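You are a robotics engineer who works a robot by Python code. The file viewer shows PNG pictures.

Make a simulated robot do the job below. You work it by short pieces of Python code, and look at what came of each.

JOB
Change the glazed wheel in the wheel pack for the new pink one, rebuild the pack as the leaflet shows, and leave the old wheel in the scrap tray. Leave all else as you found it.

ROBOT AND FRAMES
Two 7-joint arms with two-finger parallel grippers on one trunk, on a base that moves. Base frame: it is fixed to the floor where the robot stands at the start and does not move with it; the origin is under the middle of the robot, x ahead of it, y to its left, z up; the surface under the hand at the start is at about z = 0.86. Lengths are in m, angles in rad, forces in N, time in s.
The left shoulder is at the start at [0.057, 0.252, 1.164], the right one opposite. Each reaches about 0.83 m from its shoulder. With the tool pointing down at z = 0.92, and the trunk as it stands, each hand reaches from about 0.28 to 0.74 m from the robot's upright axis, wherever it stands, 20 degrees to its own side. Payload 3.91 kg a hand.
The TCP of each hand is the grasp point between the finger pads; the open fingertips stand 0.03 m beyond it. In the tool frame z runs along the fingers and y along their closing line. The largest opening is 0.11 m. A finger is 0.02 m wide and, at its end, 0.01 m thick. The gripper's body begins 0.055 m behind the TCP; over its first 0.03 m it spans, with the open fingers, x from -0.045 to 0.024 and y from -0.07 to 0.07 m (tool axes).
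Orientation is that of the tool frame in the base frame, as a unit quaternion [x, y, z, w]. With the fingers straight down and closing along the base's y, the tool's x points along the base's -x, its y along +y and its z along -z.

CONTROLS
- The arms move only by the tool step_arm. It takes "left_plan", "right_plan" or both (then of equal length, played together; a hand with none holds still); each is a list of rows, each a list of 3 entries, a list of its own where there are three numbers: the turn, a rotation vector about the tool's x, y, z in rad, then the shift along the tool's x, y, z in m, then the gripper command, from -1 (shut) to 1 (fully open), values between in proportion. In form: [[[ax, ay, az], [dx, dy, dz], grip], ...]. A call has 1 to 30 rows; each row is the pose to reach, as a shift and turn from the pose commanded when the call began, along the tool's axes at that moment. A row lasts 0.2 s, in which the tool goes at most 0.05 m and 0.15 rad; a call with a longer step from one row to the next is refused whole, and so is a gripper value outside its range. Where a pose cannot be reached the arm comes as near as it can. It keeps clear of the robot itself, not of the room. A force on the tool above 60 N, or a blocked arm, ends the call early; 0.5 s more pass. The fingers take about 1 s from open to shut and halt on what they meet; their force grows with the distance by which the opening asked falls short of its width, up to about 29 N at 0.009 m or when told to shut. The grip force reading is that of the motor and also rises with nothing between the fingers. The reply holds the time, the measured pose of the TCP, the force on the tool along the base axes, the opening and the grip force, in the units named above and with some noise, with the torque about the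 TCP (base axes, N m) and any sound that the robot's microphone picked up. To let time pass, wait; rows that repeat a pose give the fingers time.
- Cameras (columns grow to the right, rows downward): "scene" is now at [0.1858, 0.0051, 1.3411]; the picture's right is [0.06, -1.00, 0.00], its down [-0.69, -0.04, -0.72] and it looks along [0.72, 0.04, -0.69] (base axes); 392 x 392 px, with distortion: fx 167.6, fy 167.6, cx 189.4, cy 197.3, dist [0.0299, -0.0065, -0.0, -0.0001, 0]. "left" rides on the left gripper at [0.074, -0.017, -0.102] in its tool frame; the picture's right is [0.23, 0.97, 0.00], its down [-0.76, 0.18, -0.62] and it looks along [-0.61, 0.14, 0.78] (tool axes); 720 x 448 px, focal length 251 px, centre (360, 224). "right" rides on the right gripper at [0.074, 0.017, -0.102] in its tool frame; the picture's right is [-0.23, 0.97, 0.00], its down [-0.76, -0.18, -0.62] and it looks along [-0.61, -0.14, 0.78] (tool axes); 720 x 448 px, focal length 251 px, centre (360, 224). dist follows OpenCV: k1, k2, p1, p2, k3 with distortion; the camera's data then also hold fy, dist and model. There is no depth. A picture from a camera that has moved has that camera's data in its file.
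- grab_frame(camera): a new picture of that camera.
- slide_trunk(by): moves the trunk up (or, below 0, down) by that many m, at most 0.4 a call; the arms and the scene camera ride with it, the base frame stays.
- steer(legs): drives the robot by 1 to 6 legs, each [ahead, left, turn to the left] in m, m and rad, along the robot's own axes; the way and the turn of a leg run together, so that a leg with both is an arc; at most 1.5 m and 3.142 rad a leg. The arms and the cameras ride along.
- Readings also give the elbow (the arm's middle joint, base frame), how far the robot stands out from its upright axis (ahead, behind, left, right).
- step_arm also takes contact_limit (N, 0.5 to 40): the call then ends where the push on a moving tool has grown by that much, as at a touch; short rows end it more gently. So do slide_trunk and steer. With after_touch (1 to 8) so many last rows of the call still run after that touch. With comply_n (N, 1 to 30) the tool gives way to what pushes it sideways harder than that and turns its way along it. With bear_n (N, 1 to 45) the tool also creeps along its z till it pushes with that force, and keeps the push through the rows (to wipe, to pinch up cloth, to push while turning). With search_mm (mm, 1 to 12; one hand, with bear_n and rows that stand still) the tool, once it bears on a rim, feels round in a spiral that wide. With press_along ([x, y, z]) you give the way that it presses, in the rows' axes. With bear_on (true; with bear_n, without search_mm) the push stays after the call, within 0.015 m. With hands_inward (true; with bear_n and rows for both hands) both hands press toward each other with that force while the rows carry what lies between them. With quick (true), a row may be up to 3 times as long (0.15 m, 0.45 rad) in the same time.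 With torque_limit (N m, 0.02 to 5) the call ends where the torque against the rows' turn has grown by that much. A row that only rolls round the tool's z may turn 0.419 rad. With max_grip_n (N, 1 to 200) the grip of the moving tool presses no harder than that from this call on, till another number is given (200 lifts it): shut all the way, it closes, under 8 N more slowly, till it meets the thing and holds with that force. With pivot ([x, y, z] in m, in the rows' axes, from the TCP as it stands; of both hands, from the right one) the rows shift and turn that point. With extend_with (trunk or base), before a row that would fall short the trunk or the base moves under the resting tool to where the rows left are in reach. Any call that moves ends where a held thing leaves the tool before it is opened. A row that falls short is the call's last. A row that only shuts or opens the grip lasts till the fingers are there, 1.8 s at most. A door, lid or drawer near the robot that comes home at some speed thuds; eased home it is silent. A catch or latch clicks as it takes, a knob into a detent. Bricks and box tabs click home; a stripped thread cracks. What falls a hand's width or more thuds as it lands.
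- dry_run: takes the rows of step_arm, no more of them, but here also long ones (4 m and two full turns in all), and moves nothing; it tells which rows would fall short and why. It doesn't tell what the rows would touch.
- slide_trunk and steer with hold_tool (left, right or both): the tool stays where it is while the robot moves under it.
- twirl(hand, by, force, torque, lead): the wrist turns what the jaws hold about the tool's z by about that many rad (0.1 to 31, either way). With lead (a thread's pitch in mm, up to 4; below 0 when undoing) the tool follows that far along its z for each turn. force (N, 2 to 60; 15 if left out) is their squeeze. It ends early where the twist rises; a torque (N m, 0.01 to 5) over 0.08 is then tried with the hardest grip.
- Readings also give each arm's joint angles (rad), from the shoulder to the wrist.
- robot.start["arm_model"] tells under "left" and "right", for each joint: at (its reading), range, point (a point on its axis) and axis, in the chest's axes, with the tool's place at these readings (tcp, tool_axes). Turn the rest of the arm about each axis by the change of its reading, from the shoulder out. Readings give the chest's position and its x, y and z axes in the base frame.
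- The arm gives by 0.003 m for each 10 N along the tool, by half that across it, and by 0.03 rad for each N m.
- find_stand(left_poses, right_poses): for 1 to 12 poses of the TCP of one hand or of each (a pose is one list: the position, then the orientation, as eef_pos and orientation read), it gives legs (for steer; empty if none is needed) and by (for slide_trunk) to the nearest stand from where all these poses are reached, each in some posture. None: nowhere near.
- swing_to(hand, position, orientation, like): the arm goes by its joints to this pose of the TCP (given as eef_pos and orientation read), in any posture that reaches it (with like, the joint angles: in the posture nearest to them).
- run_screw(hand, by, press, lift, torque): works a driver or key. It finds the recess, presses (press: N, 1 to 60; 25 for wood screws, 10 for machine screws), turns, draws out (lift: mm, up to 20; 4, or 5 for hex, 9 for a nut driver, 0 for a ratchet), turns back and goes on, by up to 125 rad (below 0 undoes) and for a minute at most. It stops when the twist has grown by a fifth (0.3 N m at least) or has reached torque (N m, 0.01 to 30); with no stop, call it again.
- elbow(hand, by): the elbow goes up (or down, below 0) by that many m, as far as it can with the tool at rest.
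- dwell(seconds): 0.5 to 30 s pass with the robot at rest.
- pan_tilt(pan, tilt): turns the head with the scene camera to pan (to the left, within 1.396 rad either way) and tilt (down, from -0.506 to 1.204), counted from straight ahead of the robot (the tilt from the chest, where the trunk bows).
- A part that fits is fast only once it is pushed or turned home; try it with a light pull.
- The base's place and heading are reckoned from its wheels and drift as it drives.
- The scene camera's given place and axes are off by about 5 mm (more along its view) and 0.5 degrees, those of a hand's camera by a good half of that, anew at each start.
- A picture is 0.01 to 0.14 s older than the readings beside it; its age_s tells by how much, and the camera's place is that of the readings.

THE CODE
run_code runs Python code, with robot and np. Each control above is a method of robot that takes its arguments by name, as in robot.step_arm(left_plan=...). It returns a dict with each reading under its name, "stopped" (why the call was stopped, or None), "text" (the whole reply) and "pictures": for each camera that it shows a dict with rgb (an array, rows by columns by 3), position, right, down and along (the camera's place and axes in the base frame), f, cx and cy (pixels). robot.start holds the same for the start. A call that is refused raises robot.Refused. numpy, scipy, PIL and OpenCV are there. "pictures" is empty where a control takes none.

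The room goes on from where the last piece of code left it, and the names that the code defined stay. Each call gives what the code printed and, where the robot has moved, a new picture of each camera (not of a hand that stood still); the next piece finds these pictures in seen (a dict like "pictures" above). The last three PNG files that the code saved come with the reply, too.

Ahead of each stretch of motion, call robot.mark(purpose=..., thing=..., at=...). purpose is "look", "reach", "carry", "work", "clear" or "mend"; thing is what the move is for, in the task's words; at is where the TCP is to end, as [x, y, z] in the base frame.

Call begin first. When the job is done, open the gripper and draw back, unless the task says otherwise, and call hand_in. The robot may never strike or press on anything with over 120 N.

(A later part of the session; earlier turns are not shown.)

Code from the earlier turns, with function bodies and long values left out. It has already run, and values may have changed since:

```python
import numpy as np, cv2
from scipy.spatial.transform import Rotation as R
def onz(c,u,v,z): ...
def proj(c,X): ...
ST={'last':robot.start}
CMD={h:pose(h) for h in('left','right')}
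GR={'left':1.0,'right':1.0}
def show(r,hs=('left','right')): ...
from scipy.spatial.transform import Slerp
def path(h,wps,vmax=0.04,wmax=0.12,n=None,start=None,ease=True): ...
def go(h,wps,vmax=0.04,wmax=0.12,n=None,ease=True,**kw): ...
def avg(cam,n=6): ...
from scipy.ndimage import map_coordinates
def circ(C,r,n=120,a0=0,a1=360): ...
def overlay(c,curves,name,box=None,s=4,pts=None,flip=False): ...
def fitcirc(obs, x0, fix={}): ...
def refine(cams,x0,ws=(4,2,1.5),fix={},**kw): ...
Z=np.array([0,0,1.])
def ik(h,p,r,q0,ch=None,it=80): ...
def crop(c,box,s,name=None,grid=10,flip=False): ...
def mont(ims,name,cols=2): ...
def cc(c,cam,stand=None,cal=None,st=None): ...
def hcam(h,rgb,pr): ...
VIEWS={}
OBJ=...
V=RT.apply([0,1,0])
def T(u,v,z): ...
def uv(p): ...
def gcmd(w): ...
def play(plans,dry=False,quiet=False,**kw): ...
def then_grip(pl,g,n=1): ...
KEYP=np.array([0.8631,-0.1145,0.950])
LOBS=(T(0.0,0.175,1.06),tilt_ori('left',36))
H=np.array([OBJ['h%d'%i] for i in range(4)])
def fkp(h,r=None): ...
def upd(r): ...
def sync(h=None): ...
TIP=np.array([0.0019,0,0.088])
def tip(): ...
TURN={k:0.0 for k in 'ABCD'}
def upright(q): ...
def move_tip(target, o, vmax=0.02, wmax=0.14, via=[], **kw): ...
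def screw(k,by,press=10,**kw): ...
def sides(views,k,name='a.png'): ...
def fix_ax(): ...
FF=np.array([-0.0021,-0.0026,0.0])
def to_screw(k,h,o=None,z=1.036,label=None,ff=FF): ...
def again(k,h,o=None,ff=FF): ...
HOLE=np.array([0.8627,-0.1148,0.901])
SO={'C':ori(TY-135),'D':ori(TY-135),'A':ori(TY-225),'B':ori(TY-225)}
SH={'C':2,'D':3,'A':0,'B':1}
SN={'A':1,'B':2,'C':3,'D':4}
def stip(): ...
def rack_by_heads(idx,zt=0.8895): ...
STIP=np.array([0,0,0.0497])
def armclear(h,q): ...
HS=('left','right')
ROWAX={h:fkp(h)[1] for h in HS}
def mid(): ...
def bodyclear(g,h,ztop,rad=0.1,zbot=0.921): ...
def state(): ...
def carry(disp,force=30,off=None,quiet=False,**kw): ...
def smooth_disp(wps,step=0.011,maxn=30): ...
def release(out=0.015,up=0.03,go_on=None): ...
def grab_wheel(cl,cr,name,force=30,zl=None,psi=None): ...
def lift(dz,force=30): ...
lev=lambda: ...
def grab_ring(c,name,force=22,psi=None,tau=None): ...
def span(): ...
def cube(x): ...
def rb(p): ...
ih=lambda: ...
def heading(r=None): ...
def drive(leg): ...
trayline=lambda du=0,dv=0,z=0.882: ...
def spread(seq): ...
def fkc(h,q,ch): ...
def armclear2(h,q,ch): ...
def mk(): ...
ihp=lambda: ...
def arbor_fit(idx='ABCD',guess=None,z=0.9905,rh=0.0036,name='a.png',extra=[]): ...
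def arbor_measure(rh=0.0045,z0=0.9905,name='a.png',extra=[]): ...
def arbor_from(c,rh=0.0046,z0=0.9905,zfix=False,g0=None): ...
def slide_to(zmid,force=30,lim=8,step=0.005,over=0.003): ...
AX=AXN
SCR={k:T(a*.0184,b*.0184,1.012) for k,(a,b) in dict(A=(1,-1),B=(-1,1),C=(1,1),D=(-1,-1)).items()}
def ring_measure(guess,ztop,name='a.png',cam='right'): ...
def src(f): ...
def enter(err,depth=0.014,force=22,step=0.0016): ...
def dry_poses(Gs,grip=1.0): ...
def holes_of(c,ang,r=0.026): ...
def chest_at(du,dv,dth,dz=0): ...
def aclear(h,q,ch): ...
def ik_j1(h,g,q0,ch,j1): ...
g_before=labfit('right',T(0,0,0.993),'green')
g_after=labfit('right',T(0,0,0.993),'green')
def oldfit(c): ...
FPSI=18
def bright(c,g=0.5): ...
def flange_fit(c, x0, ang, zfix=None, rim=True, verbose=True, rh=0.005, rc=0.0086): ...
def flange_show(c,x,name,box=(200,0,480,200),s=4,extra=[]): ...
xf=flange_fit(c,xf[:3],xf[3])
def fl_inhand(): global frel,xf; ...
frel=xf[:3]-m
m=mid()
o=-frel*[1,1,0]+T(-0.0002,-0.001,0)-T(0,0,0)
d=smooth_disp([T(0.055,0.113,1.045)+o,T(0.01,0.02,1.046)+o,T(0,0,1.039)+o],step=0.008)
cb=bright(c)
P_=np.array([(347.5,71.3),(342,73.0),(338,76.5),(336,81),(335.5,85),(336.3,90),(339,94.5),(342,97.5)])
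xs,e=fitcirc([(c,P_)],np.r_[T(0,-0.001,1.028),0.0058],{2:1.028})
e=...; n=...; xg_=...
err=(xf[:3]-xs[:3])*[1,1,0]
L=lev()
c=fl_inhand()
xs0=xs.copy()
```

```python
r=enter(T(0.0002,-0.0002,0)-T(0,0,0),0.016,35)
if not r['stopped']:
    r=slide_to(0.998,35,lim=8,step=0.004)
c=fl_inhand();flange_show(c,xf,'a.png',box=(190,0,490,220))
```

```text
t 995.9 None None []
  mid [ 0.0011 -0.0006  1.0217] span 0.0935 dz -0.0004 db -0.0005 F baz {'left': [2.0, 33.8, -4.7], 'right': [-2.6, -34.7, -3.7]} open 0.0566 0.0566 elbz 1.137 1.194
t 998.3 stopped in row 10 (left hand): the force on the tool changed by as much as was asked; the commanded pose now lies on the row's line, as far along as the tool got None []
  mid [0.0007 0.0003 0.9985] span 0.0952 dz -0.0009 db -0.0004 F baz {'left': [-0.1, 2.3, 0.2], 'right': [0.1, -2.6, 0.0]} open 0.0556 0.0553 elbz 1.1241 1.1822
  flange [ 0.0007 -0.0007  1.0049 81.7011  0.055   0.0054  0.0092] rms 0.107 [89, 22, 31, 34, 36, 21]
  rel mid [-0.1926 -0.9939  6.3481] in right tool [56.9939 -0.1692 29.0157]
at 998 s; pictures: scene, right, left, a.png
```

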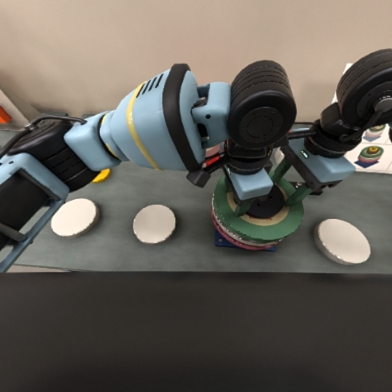

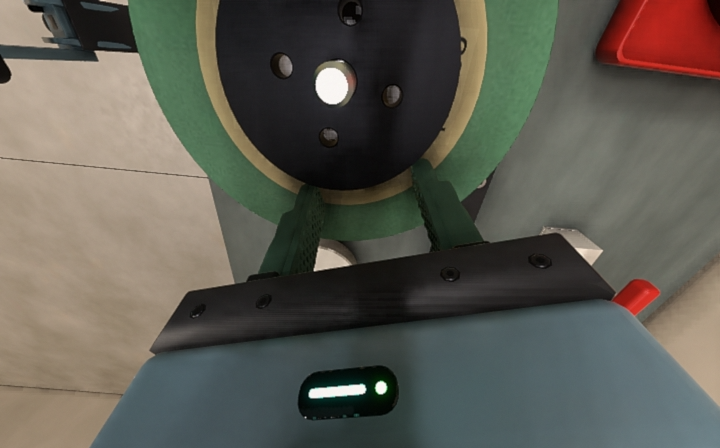

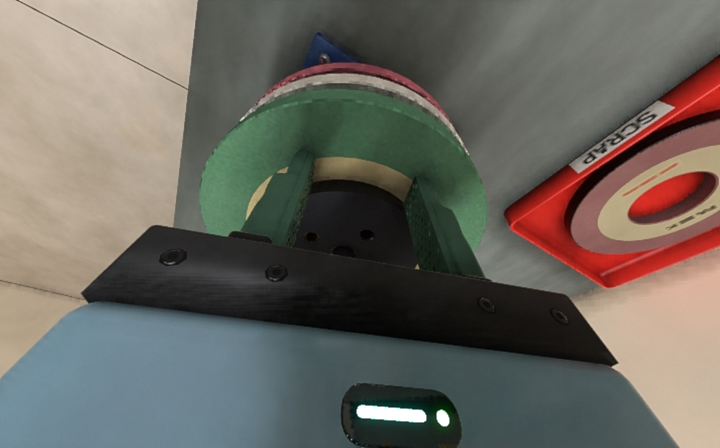

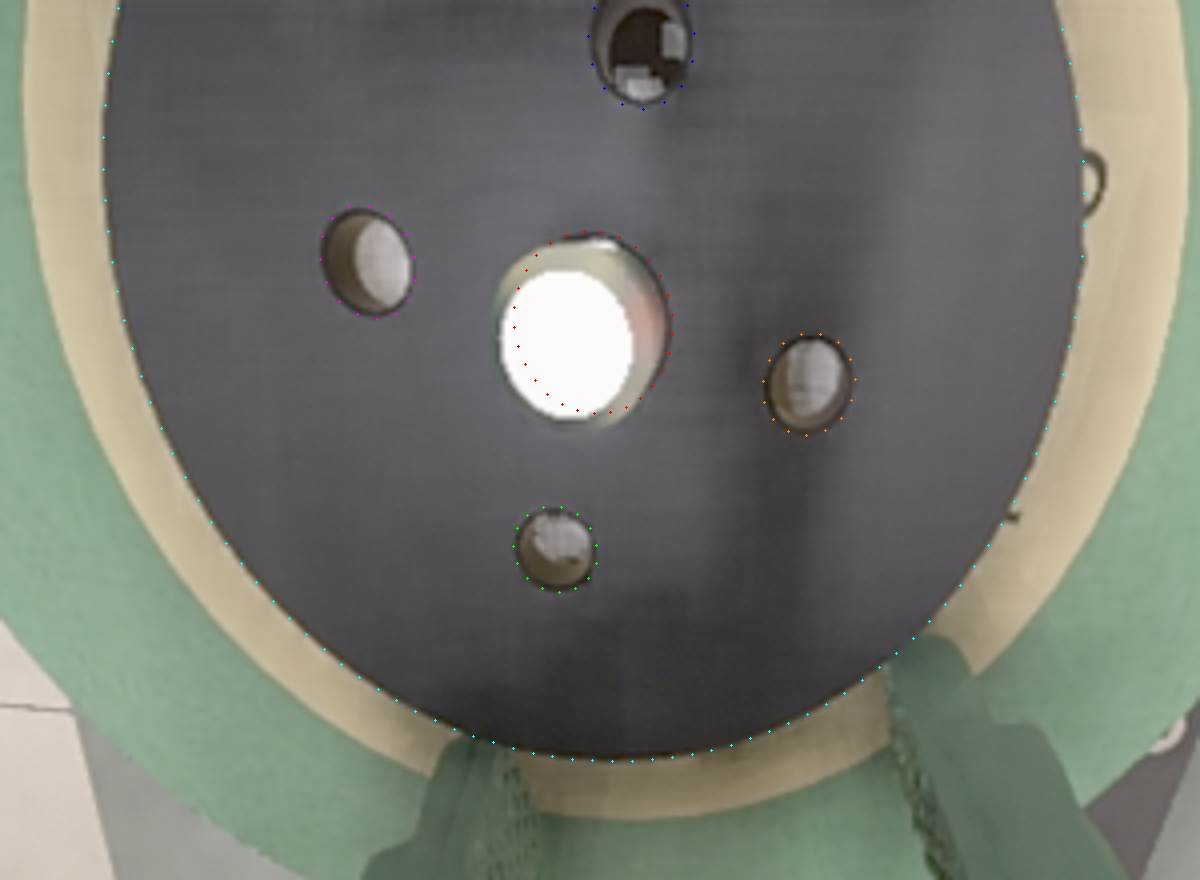

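```python
print({k:(np.degrees(np.arctan2(*(uv(SCR[k]))[::-1])).round(2),np.linalg.norm(uv(SCR[k])).round(4)) for k in 'ABCD'})
def arbor_ang(c,g0,z=0.9903,rh=0.0046):
    g=np.minimum(c['rgb'].astype(float).mean(2),235);a=np.linspace(0,2*np.pi,40,endpoint=False);dr=np.stack([np.cos(a),np.sin(a),0*a],1)
    def score(x):
        hs=holes_of(np.r_[x[:2],z],x[2]);qi=proj(c,np.vstack([p+dr*(rh-0.0004) for p in hs]));qo=proj(c,np.vstack([p+dr*(rh+0.0004) for p in hs]));ok=(qo[:,1]>1)&(qi[:,1]>1)
        d=map_coordinates(g,qo[ok].T[::-1],order=1)-map_coordinates(g,qi[ok].T[::-1],order=1);return np.clip(np.abs(d),0,40).sum()
    best=np.r_[g0[:2],45.0]
    for st,sa,n in((0.0003,0.6,4),(0.0001,0.2,3)):
        best=max([best+[i*st,j*st,k*sa] for i in range(-n,n+1) for j in range(-n,n+1) for k in range(-n,n+1)],key=score)
    return best
for k,g_ in(('Rpre',g_before),('Rpost',g_after)):
    b=arbor_ang(cc(VIEWS[k][0],'right'),g_);print(k,uv(np.r_[b[:2],0]),b[2])
def turn_rows(C,angs,off=None,k0=2):
    off=off or {h:np.zeros(3) for h in HS};pl={}
    for h in HS:
        p,q=fkp(h);rows=[]
        for i,a in enumerate(angs):
            Rz=R.from_euler('z',a,degrees=True);o=off[h]*min(1,(i+1)/k0);tp=C+Rz.apply(p+o-C)
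            rows.append([[float(x) for x in q.inv().apply(Rz.as_rotvec())],[float(x) for x in q.inv().apply(tp-p)],float(GR[h])])
        pl[h+'_plan']=rows
    return pl
print(robot.dry_run(**turn_rows(xf[:3],np.linspace(0,-36.7,9)[1:]))['text'])
```

```text
{'A': (np.float64(-45.0), np.float64(0.026)), 'B': (np.float64(135.0), np.float64(0.026)), 'C': (np.float64(45.0), np.float64(0.026)), 'D': (np.float64(-135.0), np.float64(0.026))}
Rpre [0. 0.] 45.6
Rpost [-0.0005 -0.0012] 43.6
every row is in reach
at 998 s; pictures: scene
```

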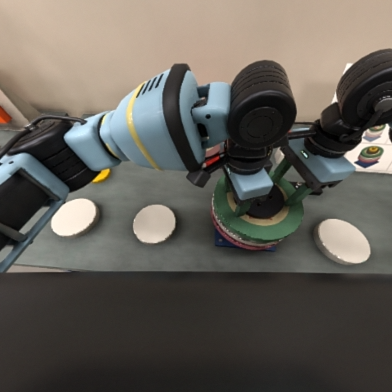

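```python
a_=R.from_euler('z',ST['psi'],degrees=True).apply(V)
w=np.r_[0,0,0.3,0.7,np.ones(9),0.7,0.3,0];angs=-36.7*np.cumsum(w)/w.sum()
C=np.r_[(mid()[:2]+xf[:2])/2,xf[2]]
robot.mark(purpose='work',thing='flange',at=list(C+R.from_euler('z',-36.7,degrees=True).apply(fkp('right')[0]-C)))
r=upd(robot.step_arm(**turn_rows(C,angs,{'left':0.001*Z-0.0012*a_,'right':0.0006*Z+0.0012*a_}),bear_n=12,hands_inward=True));sync();ST['psi']=FPSI-36.7
print(r['stopped'],r.get('heard'));state()
xf[3]=45;frel=R.from_euler('z',-36.7,degrees=True).apply(frel);c=fl_inhand();flange_show(c,xf,'a.png',box=(260,0,420,160),s=7)
```

```text
None None
  mid [ 0.001  -0.0002  0.9983] span 0.094 dz -0.0009 db 0.0005 F baz {'left': [-3.8, 11.6, -3.1], 'right': [3.6, -12.1, -2.3]} open 0.0567 0.0562 elbz 1.1296 1.185
  flange [ 0.0006 -0.0008  1.0045 45.3371  0.0551  0.0054  0.0092] rms 0.121 [81, 18, 36, 32, 32, 23]
  rel mid [-0.5145 -0.5879  6.2364] in right tool [56.5672 -0.1039 28.4215]
at 1002 s; pictures: scene, right, left, a.png
```

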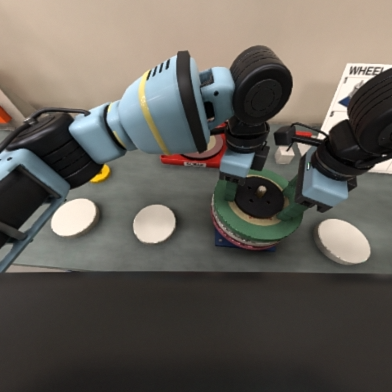

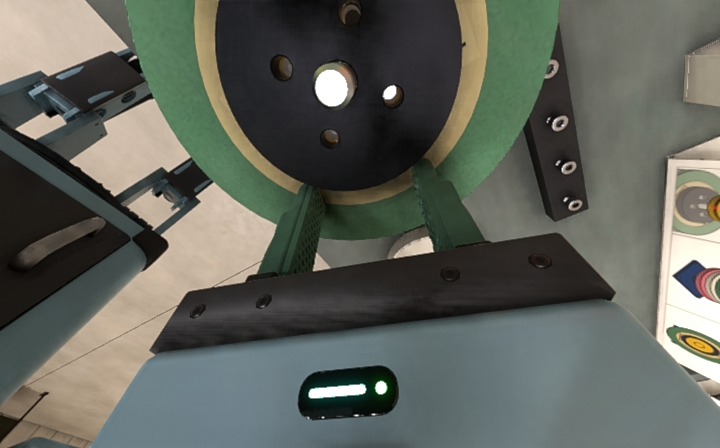

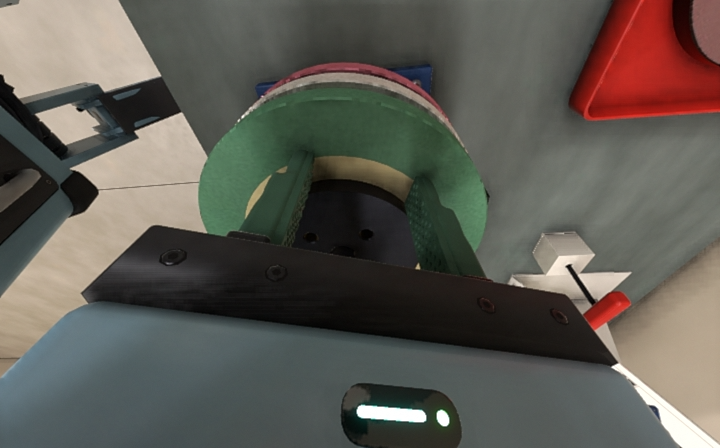

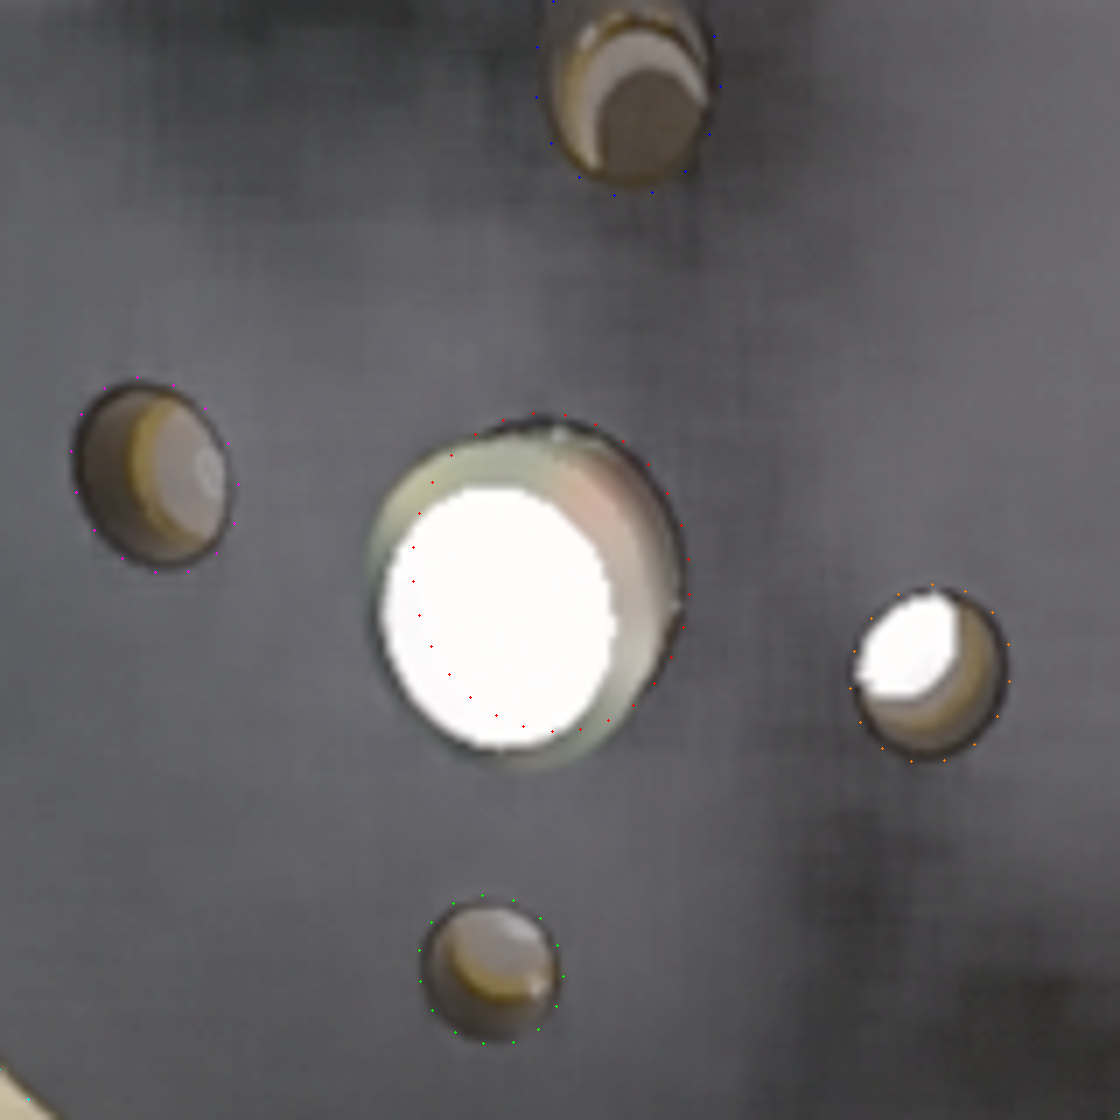

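```python
c=cc(hcam('right',avg('right',12)['rgb'],fkp('right')),'right');xf=flange_fit(c,xf[:3],xf[3]);ims=[]
for p_ in holes_of(xf[:3],xf[3]):
    q=proj(c,p_)[0].round().astype(int);box=(q[0]-18,max(q[1]-18,0),q[0]+18,max(q[1]-18,0)+36)
    ims.append(overlay(bright(c,0.55),[circ(p_-Z*0.012,0.0045,40),circ(p_-Z*0.0145,0.0041,40)],None,box,16))
mont(ims,'a.png')
ims=[]
for p_ in holes_of(xf[:3],xf[3]):
    q=proj(c,p_)[0].round().astype(int);box=(q[0]-18,max(q[1]-18,0),q[0]+18,max(q[1]-18,0)+36)
    ims.append(crop(bright(c,0.55),box,16,grid=0))
mont(ims,'b.png')
```

```text
flange [ 0.0006 -0.0008  1.0045 45.3199  0.0551  0.0054  0.0092] rms 0.11 [81, 17, 36, 31, 30, 23]
at 1002 s; pictures: a.png, b.png
```

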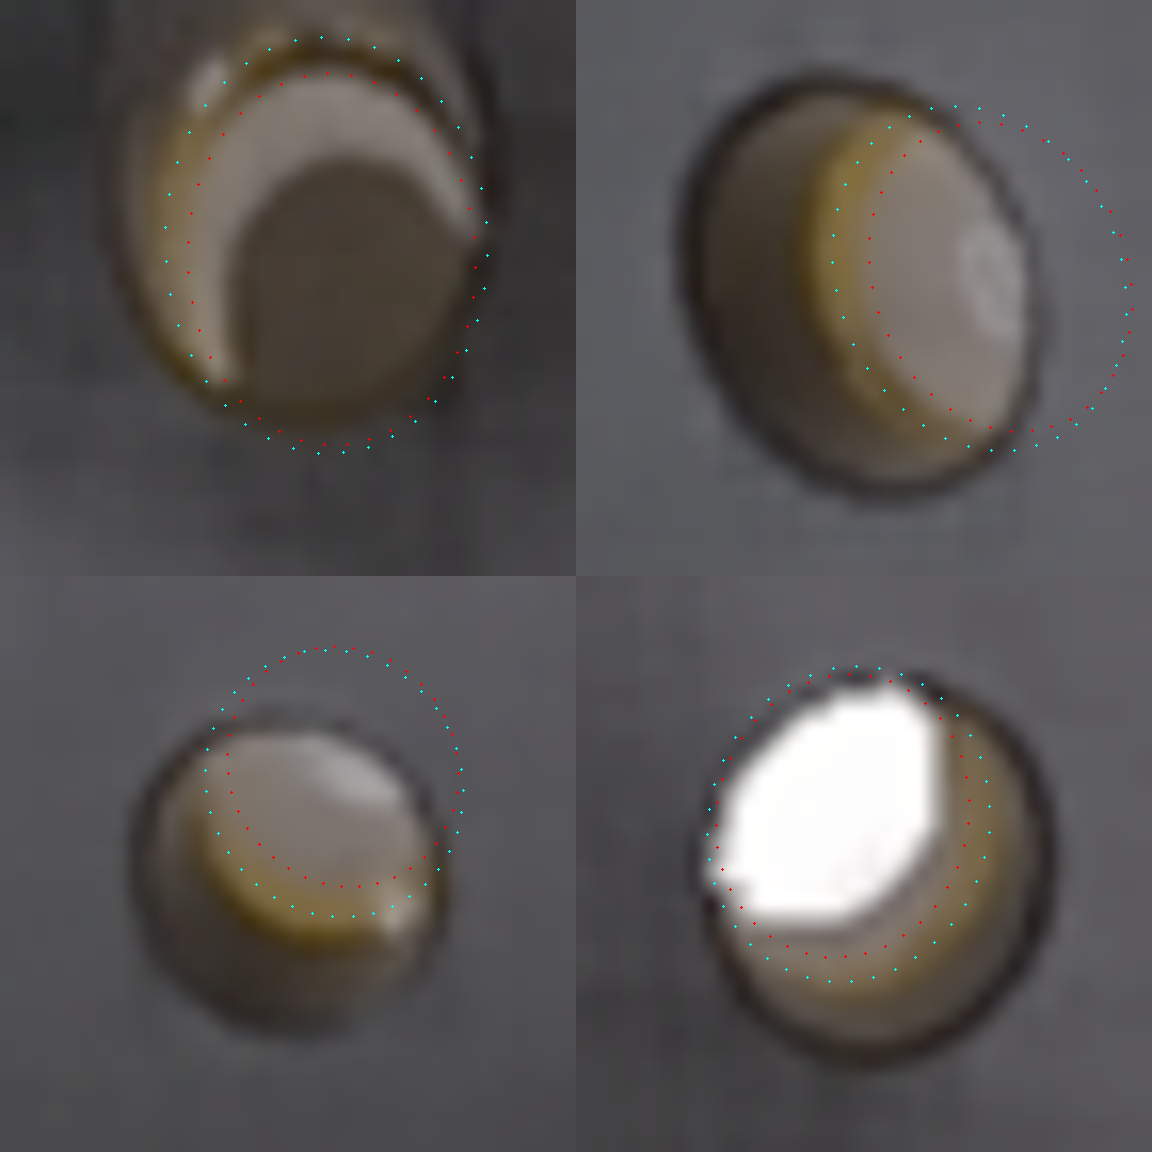

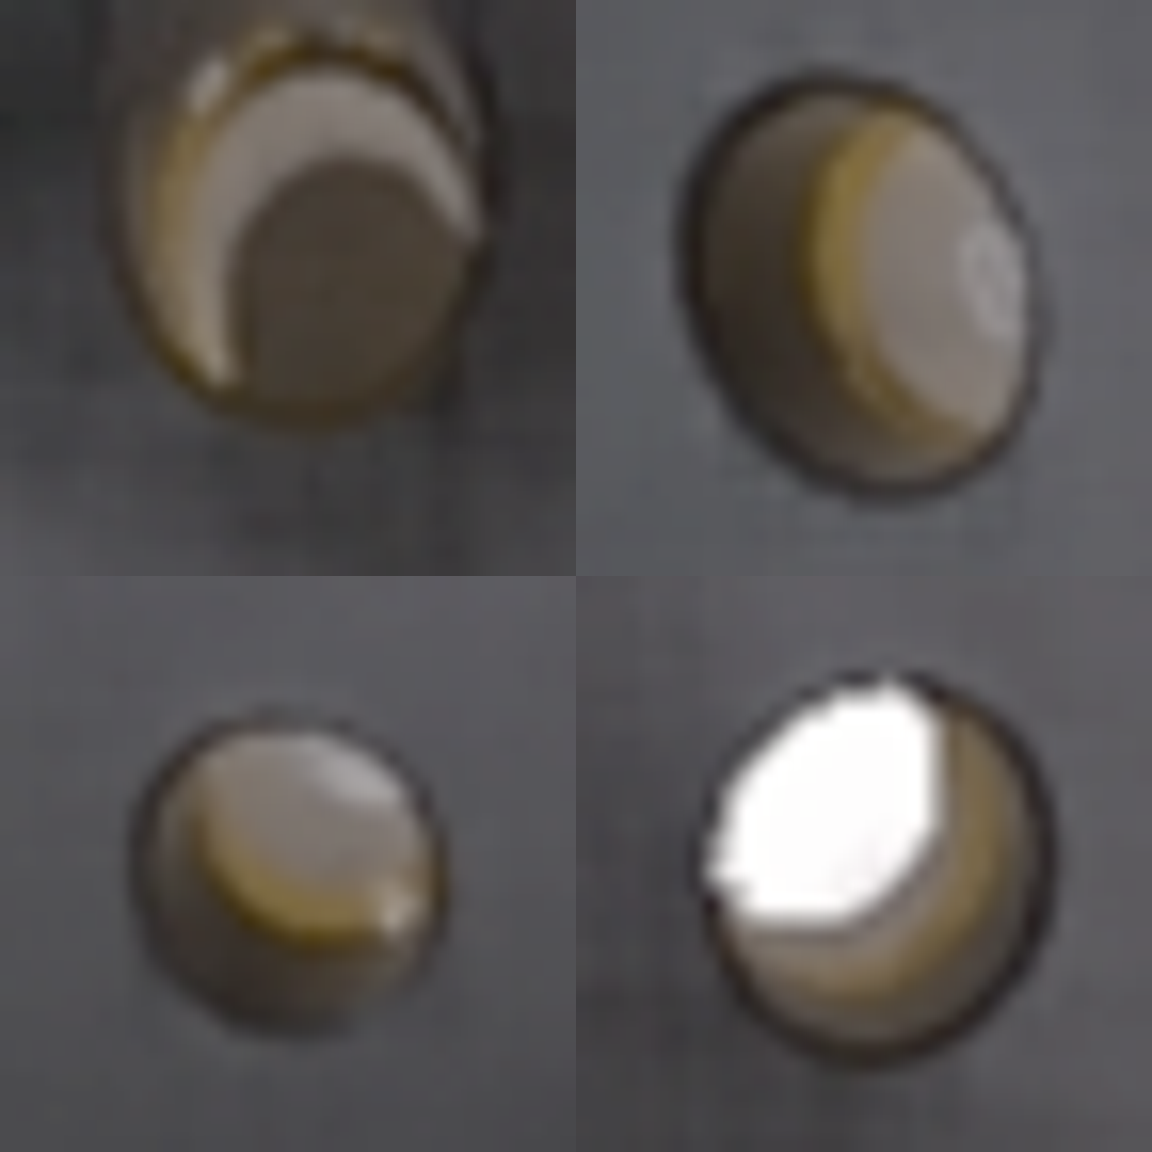

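```python
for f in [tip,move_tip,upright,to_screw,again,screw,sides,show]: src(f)
print('LOBS',LOBS,'TIP',TIP,'STIP',STIP,'FF',FF,'TURN',TURN,'HOLE',HOLE,uv(KEYP),[uv(h_) for h_ in H])
print(OBJ.keys())
print(ST['last']['right_joint angles'],ST['last']["right joints allow a turn about the tool's z of"])
```

```text
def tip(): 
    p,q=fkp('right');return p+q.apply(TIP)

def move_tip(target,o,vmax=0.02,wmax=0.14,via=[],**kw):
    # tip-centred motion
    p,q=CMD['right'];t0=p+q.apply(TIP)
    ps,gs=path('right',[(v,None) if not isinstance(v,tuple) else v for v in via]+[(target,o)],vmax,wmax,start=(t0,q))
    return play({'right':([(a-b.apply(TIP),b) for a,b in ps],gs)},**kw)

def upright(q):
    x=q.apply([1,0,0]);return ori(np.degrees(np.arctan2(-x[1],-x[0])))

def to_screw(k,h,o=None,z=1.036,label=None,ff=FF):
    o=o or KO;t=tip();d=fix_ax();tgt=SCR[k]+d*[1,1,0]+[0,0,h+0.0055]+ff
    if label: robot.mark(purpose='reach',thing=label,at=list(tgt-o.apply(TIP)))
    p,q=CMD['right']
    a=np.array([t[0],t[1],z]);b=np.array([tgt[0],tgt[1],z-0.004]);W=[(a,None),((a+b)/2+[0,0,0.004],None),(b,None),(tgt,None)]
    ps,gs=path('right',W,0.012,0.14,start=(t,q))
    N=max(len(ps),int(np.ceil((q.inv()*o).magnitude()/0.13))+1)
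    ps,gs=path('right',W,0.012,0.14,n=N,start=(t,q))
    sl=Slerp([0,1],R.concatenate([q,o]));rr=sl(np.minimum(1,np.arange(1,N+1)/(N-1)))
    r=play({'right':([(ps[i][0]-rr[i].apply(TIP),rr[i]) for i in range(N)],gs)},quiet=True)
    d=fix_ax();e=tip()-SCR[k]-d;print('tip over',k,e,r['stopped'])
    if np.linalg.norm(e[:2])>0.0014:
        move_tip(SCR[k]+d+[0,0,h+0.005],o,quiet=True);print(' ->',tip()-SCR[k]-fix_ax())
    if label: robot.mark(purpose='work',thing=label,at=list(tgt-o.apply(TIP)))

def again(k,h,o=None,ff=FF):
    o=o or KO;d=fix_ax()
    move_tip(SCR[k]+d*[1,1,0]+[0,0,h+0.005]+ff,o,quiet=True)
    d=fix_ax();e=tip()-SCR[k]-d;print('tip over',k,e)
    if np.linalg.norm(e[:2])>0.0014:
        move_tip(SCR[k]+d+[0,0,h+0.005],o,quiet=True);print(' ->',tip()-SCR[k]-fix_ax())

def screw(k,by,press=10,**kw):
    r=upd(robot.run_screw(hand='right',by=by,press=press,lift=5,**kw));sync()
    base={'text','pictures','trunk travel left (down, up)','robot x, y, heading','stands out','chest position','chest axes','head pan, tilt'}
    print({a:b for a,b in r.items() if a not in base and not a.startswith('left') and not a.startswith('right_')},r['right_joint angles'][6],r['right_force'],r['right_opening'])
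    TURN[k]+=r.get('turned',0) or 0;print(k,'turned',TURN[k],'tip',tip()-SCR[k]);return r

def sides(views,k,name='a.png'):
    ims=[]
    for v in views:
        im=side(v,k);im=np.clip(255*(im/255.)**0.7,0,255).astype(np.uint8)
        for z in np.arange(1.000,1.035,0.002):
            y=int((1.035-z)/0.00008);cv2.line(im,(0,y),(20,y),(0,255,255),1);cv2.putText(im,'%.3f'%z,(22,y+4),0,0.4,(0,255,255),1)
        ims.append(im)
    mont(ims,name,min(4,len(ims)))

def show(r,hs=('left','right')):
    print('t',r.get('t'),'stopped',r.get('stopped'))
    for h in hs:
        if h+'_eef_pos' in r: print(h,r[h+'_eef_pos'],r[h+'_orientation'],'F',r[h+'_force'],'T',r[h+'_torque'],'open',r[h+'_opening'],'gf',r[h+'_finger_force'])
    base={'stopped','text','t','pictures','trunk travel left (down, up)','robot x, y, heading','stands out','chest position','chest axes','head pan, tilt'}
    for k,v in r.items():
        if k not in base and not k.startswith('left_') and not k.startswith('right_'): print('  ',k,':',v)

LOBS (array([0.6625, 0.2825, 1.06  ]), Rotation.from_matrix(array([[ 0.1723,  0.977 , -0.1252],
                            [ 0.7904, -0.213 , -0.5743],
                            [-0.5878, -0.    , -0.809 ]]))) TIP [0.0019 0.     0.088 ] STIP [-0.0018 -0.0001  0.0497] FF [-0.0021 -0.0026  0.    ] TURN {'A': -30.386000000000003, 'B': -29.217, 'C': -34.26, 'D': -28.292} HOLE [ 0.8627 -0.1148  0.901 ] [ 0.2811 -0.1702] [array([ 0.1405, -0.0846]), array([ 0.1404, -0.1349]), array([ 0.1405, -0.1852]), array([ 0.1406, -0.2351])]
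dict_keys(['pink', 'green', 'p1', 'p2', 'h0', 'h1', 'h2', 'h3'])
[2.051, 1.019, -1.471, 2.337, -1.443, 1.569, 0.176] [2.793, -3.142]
at 1002 s; pictures: none, as the robot has not moved
```

```python
for h in HS: ROWAX[h]=fkp(h)[1]
robot.mark(purpose='clear',thing='flange',at=list(fkp('right')[0]+[0,0,0.02]))
r=spread([(0.003,0.0),(0.007,0.001),(0.011,0.006),(0.013,0.016)])
F=[np.linalg.norm(r[h+'_force']) for h in HS];assert max(F)<3 and not r['stopped']
c=cc(hcam('right',avg('right',5)['rgb'],fkp('right')),'right');xf=flange_fit(c,xf[:3],xf[3]);d0=fix_ax();print('flange-green',(xf[:2]-AX-d0[:2])*1000,d0)
FOFF=np.r_[xf[:2]-AX-d0[:2],0];FANG=xf[3]
k='A';hv=np.r_[H[0][:2]+[-0.0015,0],0.8895-0.007+0.03+0.012]
p,q=CMD['right'];sl=Slerp([0,1],R.concatenate([q,SO[k]]));g=gcmd(0.0225)
plr=path('right',[(T(0.03,-0.095,1.062),sl(0.3),g*0.4),(T(0.115,-0.092,1.045),sl(0.8),g),(np.r_[hv[:2],0.99],SO[k],g),(hv,SO[k],g)],vmax=0.035,wmax=0.13)
pll=path('left',[(CMD['left'][0]+V*0.04+Z*0.018,Slerp([0,1],R.concatenate([CMD['left'][1],LOBS[1]]))(0.35),None),(LOBS[0],LOBS[1],None)],n=len(plr[0])-4)
print(len(plr[0]),min(bodyclear(g_,'right',0.993) for g_ in plr[0]))
print([np.r_[uv(p_),p_[2]].round(3).tolist() for p_,o_ in plr[0]])
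d=play({'right':plr,'left':pll},dry=True)
q_=np.array(ST['last']['right_joint angles'])
for p_,o_ in plr[0]: q_,er,el=ik('right',p_,o_,q_)
print(q_.round(2),er,armclear('right',q_))
```

```text
None None
  mid [0.0005 0.0003 1.0148] span 0.113 dz -0.0007 db 0.0038 F baz {'left': [0.3, 0.2, 0.0], 'right': [-0.2, -1.8, -0.4]} open 0.0555 0.0552 elbz 1.1551 1.1911
  flange [-0.0002 -0.0004  1.0039 43.9545  0.0551  0.0054  0.0094] rms 0.136 [80, 8, 36, 31, 33, 16]
flange-green [0.1776 0.5183] [-0.0005 -0.0009  0.0002]
20 0.0146
[[-0.019, -0.068, 1.046], [-0.011, -0.074, 1.05], [0.0, -0.082, 1.055], [0.011, -0.089, 1.059], [0.022, -0.093, 1.061], [0.032, -0.095, 1.062], [0.043, -0.096, 1.062], [0.054, -0.096, 1.061], [0.065, -0.097, 1.059], [0.076, -0.096, 1.057], [0.087, -0.096, 1.055], [0.097, -0.095, 1.052], [0.107, -0.094, 1.049], [0.116, -0.092, 1.045], [0.125, -0.089, 1.034], [0.134, -0.086, 1.016], [0.139, -0.085, 0.994], [0.139, -0.085, 0.966], [0.139, -0.085, 0.938], [0.139, -0.085, 0.925]]
every row is in reach
[ 1.93  0.82 -1.66  1.71 -1.63  1.45  1.77] 2.453132842718732e-06 (np.float64(0.069), array([ 0.5 , -0.19,  1.15]), array([ 0.74, -0.  ,  1.11]))
at 1003 s; pictures: scene, right, left
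```

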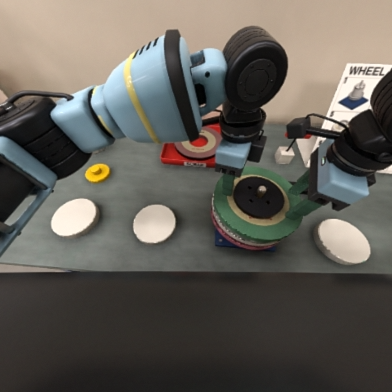

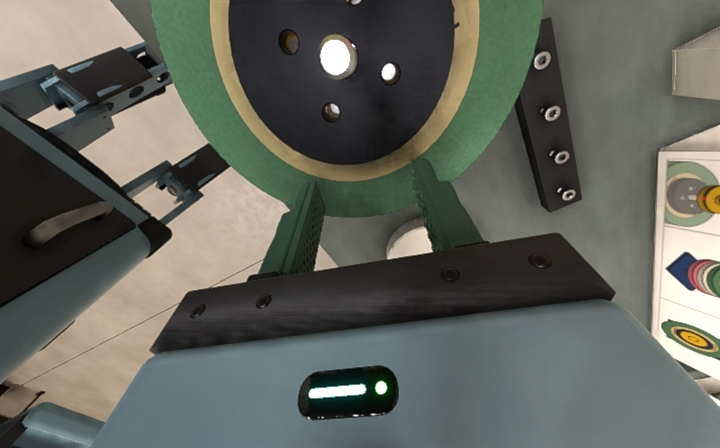

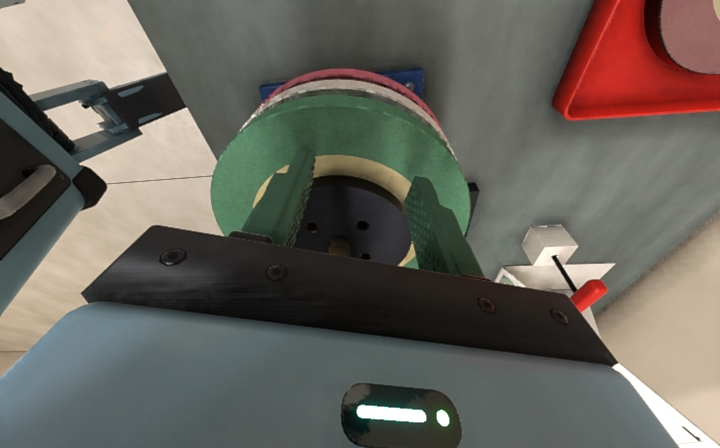

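```python
c=cc(hcam('right',avg('right',12)['rgb'],fkp('right')),'right');xf=flange_fit(c,xf[:3],xf[3]);ims=[];ims2=[]
for p_ in holes_of(xf[:3],xf[3]):
    q=proj(c,p_)[0].round().astype(int);box=(q[0]-18,max(q[1]-18,0),q[0]+18,max(q[1]-18,0)+36)
    ims.append(overlay(bright(c,0.55),[circ(p_,0.0054,40),circ(p_-Z*0.0145,0.0041,40)],None,box,16));ims2.append(crop(bright(c,0.55),box,16,grid=0))
mont(ims,'a.png');mont(ims2,'b.png')
print([uv(onz(c,*p_,0.8895)).round(4) for p_ in((542,61),(552,113),(561,157),(568,195))])
```

```text
flange [-0.0002 -0.0004  1.004  43.953   0.0551  0.0054  0.0094] rms 0.136 [80, 8, 36, 30, 33, 16]
[array([ 0.1389, -0.0858]), array([ 0.1387, -0.1344]), array([ 0.1389, -0.1839]), array([ 0.1384, -0.2341])]
at 1003 s; pictures: a.png, b.png
```

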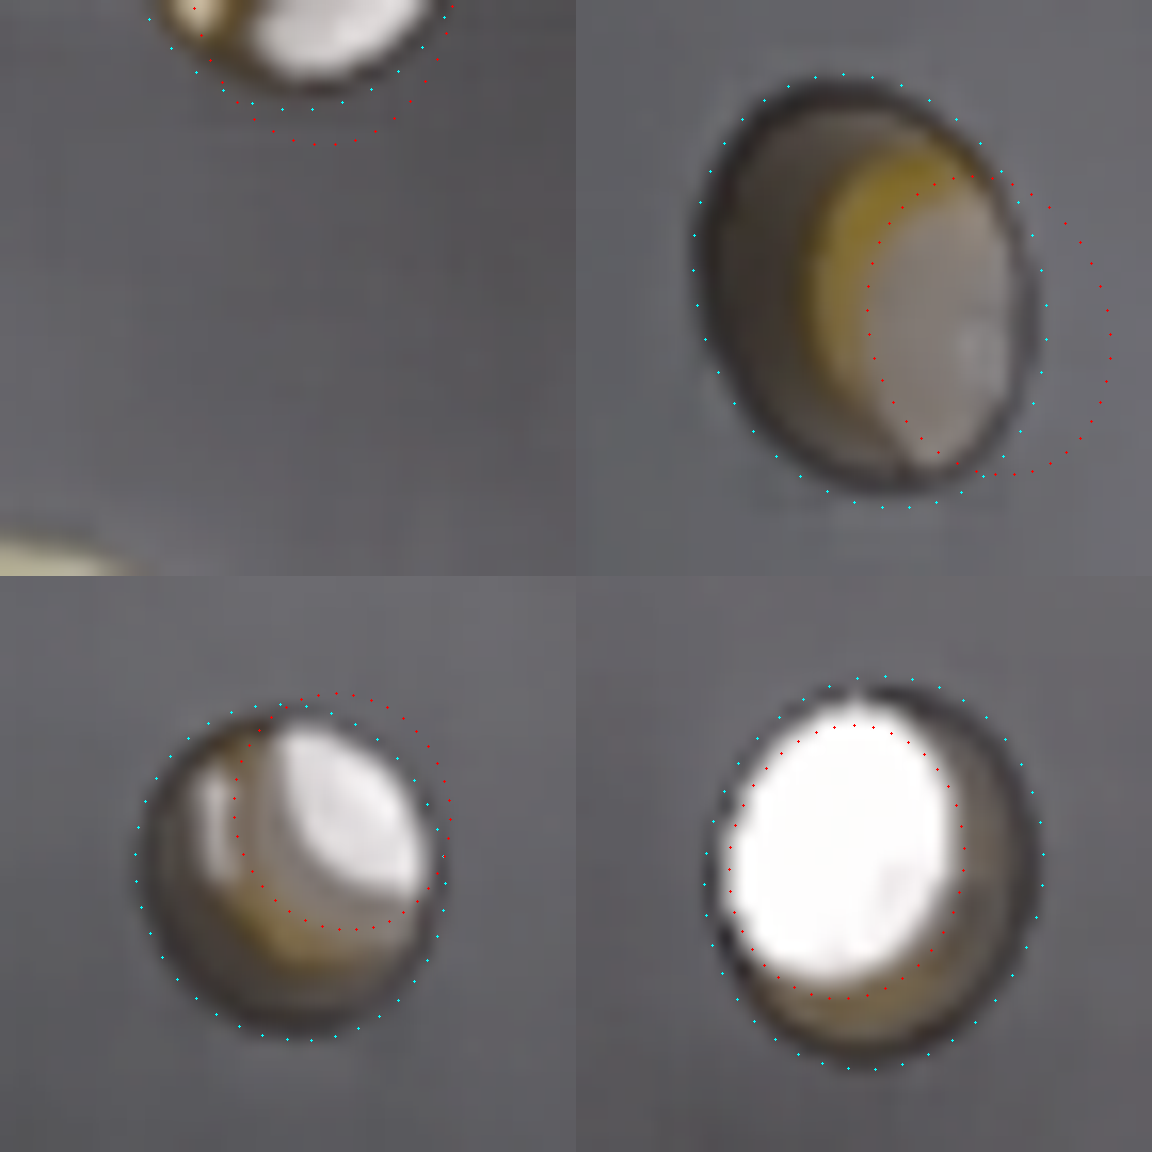

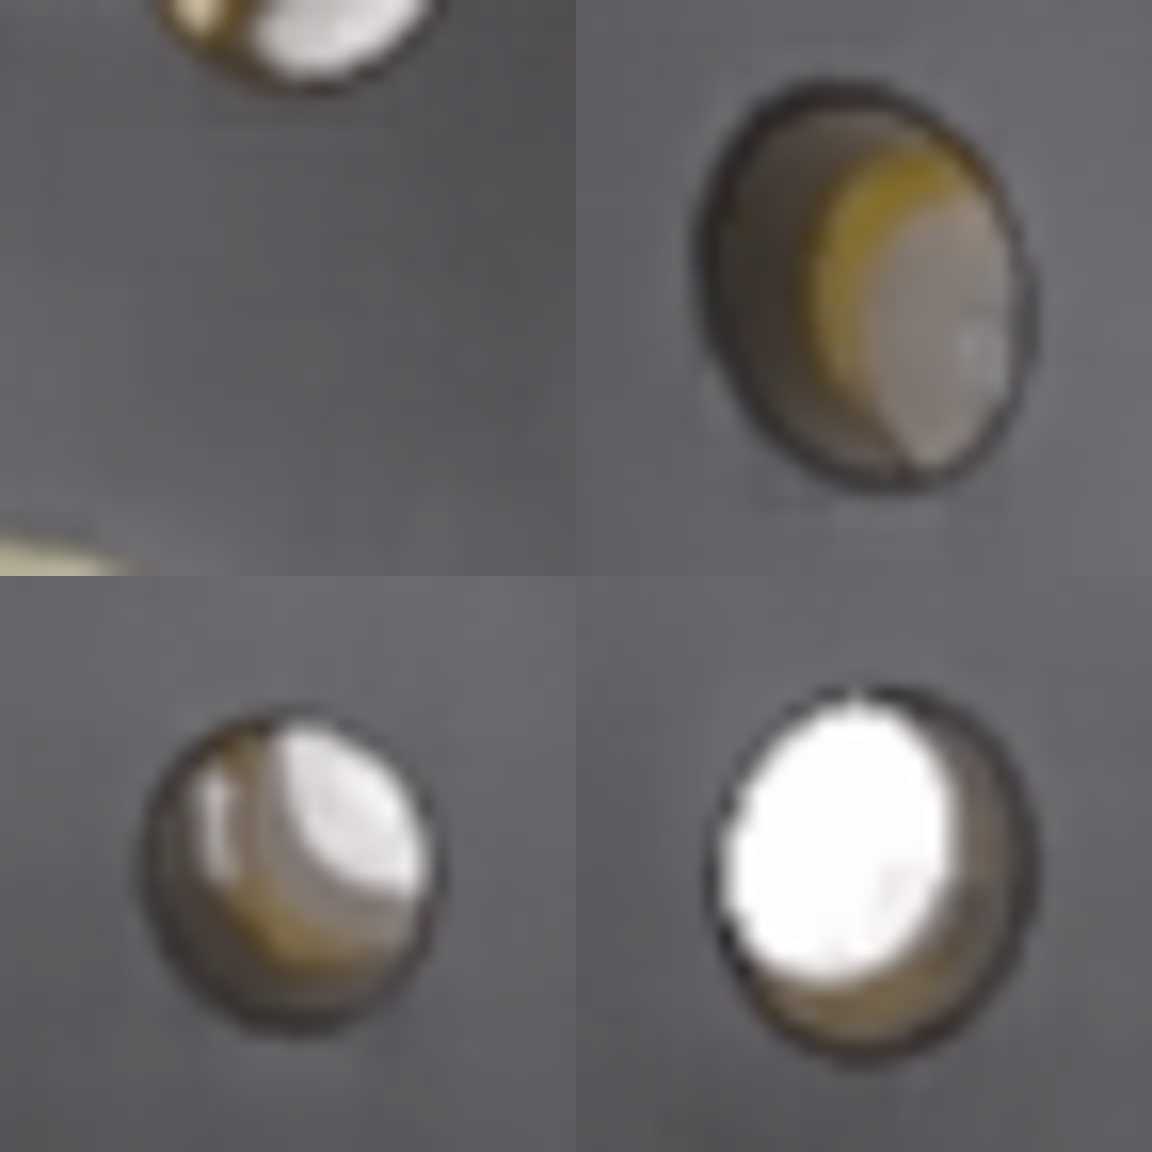

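```python
robot.mark(purpose='reach',thing='screw 1 of the flange',at=list(hv-[0,0,0.012]))
r=play({'right':plr,'left':pll},quiet=True);print(r['stopped'],r.get('heard'))
out,c=rack_by_heads([0,1,2,3])
overlay(bright(c,0.7),[circ(np.r_[H[0][:2]+out[0],0.8895],0.0064,30)],'a.png',(300,110,430,230),8)
print(fkp('right')[0]-hv)
```

```text
None None
0 [-0.9363 -0.1011] 0.006489644760192732 0.14
1 [-0.6337  0.9454] 0.006351375405294607 0.05
[-0.0003 -0.0003 -0.    ]
at 1007 s; pictures: scene, right, left, a.png
```

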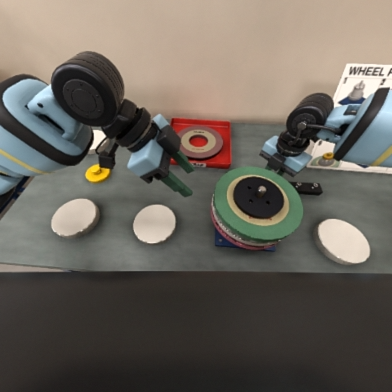

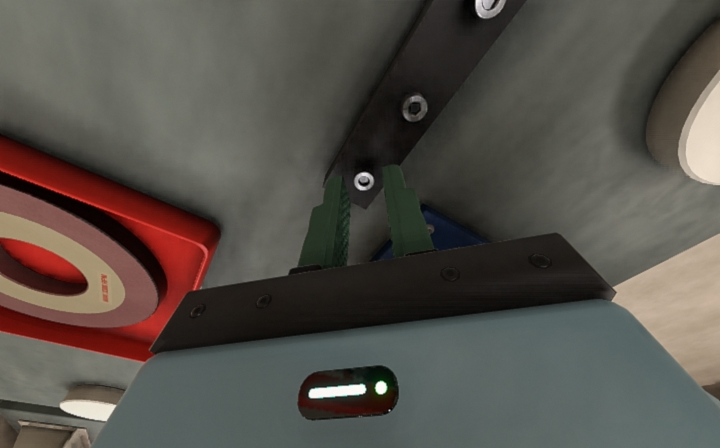

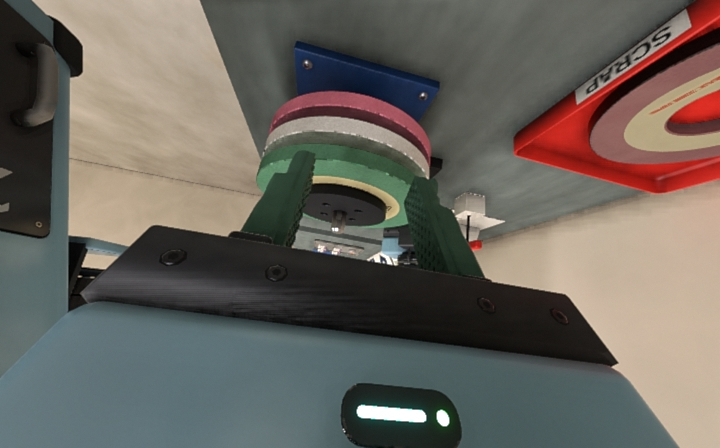

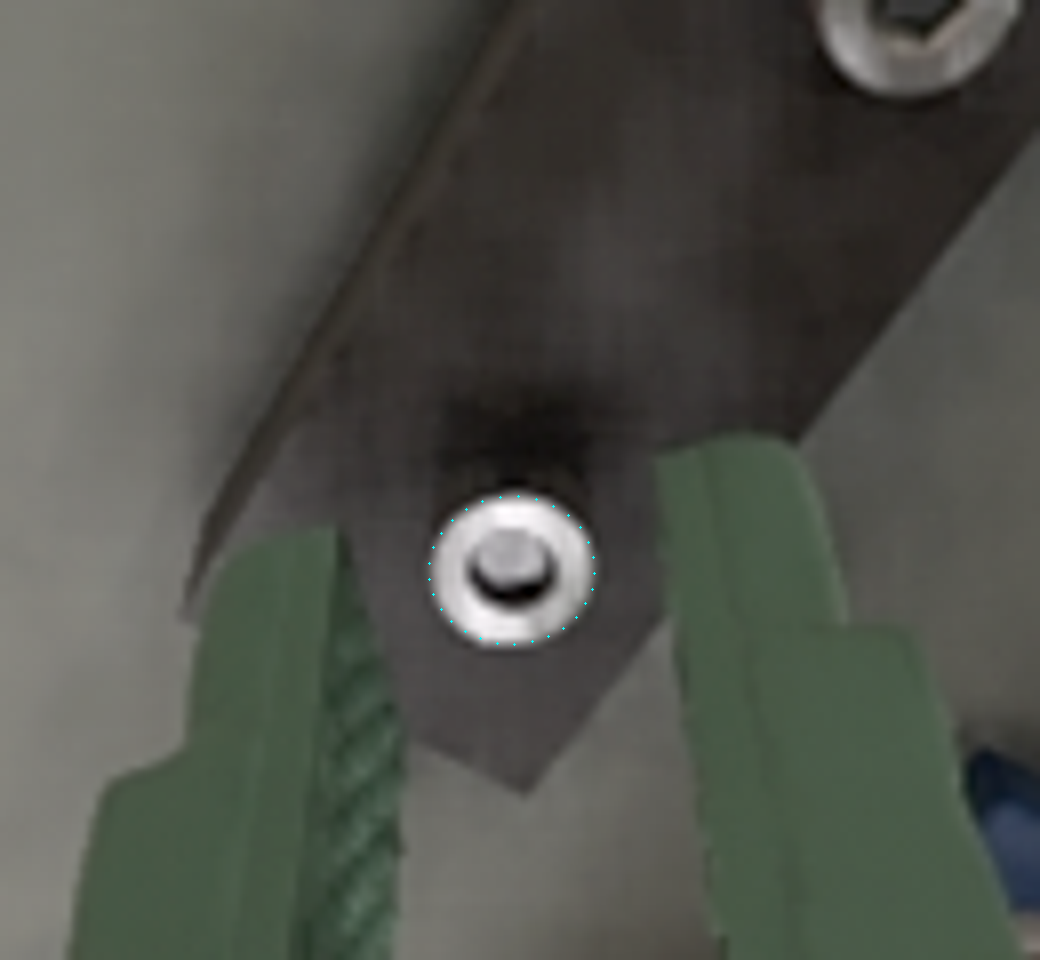

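```python
def pick_screw(k,dxy):
    tp=np.r_[H[SH[k]][:2]+dxy,0.8895-0.007+0.03]
    r=play({'right':then_grip(path('right',[(tp,SO[k])],vmax=0.01),-1)},quiet=True);print('grip',r['stopped'],r['right_opening'],r['right_force'],(fkp('right')[0]-tp).round(4))
    assert 0.008<r['right_opening']<0.015
    robot.mark(purpose='carry',thing='screw %d of the flange'%SN[k],at=list(np.r_[SCR[k][:2],1.04]))
    r=go('right',[(CMD['right'][0]+[0,0,0.022],)],n=5,ease=False,contact_limit=8,quiet=True);print('lift',r['stopped'],r['right_opening'],r['right_force'])
    assert not r['stopped']
def to_hole(k,zc):
    p=CMD['right'][0];t=np.r_[SCR[k][:2]+[-0.0003,-0.0006],1.0045+0.009+0.0497];f=lambda s,z:np.r_[p[:2]+(t[:2]-p[:2])*s,z]
    L=np.linalg.norm(t[:2]-p[:2]);s0=max(0.02,(np.linalg.norm(p[:2]-AX)-0.165)/L)
    W=[(f(s0*0.5,1.0),),(f(s0+0.1,zc-0.018),),(f(0.65,zc+0.003),),(f(0.96,zc-0.001),),(t,)]
    pl=path('right',W,vmax=0.035);bc=min(bodyclear(g_,'right',0.993) for g_ in pl[0]);print(len(pl[0]),'clear',bc);assert bc>0.011
    r=play({'right':pl},quiet=True);print(r['stopped'],r.get('heard'),r['right_opening'])
pick_screw('A',out[0]);to_hole('A',1.078)
c=cc(hcam('right',avg('right',8)['rgb'],fkp('right')),'right');d0=fix_ax();print(d0)
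fc=np.r_[AX+d0[:2]+FOFF[:2],1.0040+d0[2]-0.0002]
overlay(bright(c),[circ(stip(),0.004,20),circ(fc,0.055,120)]+[circ(p_,0.0053,20) for p_ in holes_of(fc,FANG)],'a.png',(295,100,435,240),8)
```

```text
grip None 0.0122 [0.3, -0.1, 1.2] [-0.0006 -0.0009 -0.0002]
lift None 0.0122 [-0.8, -0.9, 0.0]
10 clear 0.0168
None None 0.0122
[-0.0011  0.0003 -0.0004]
at 1013 s; pictures: scene, right, a.png
```

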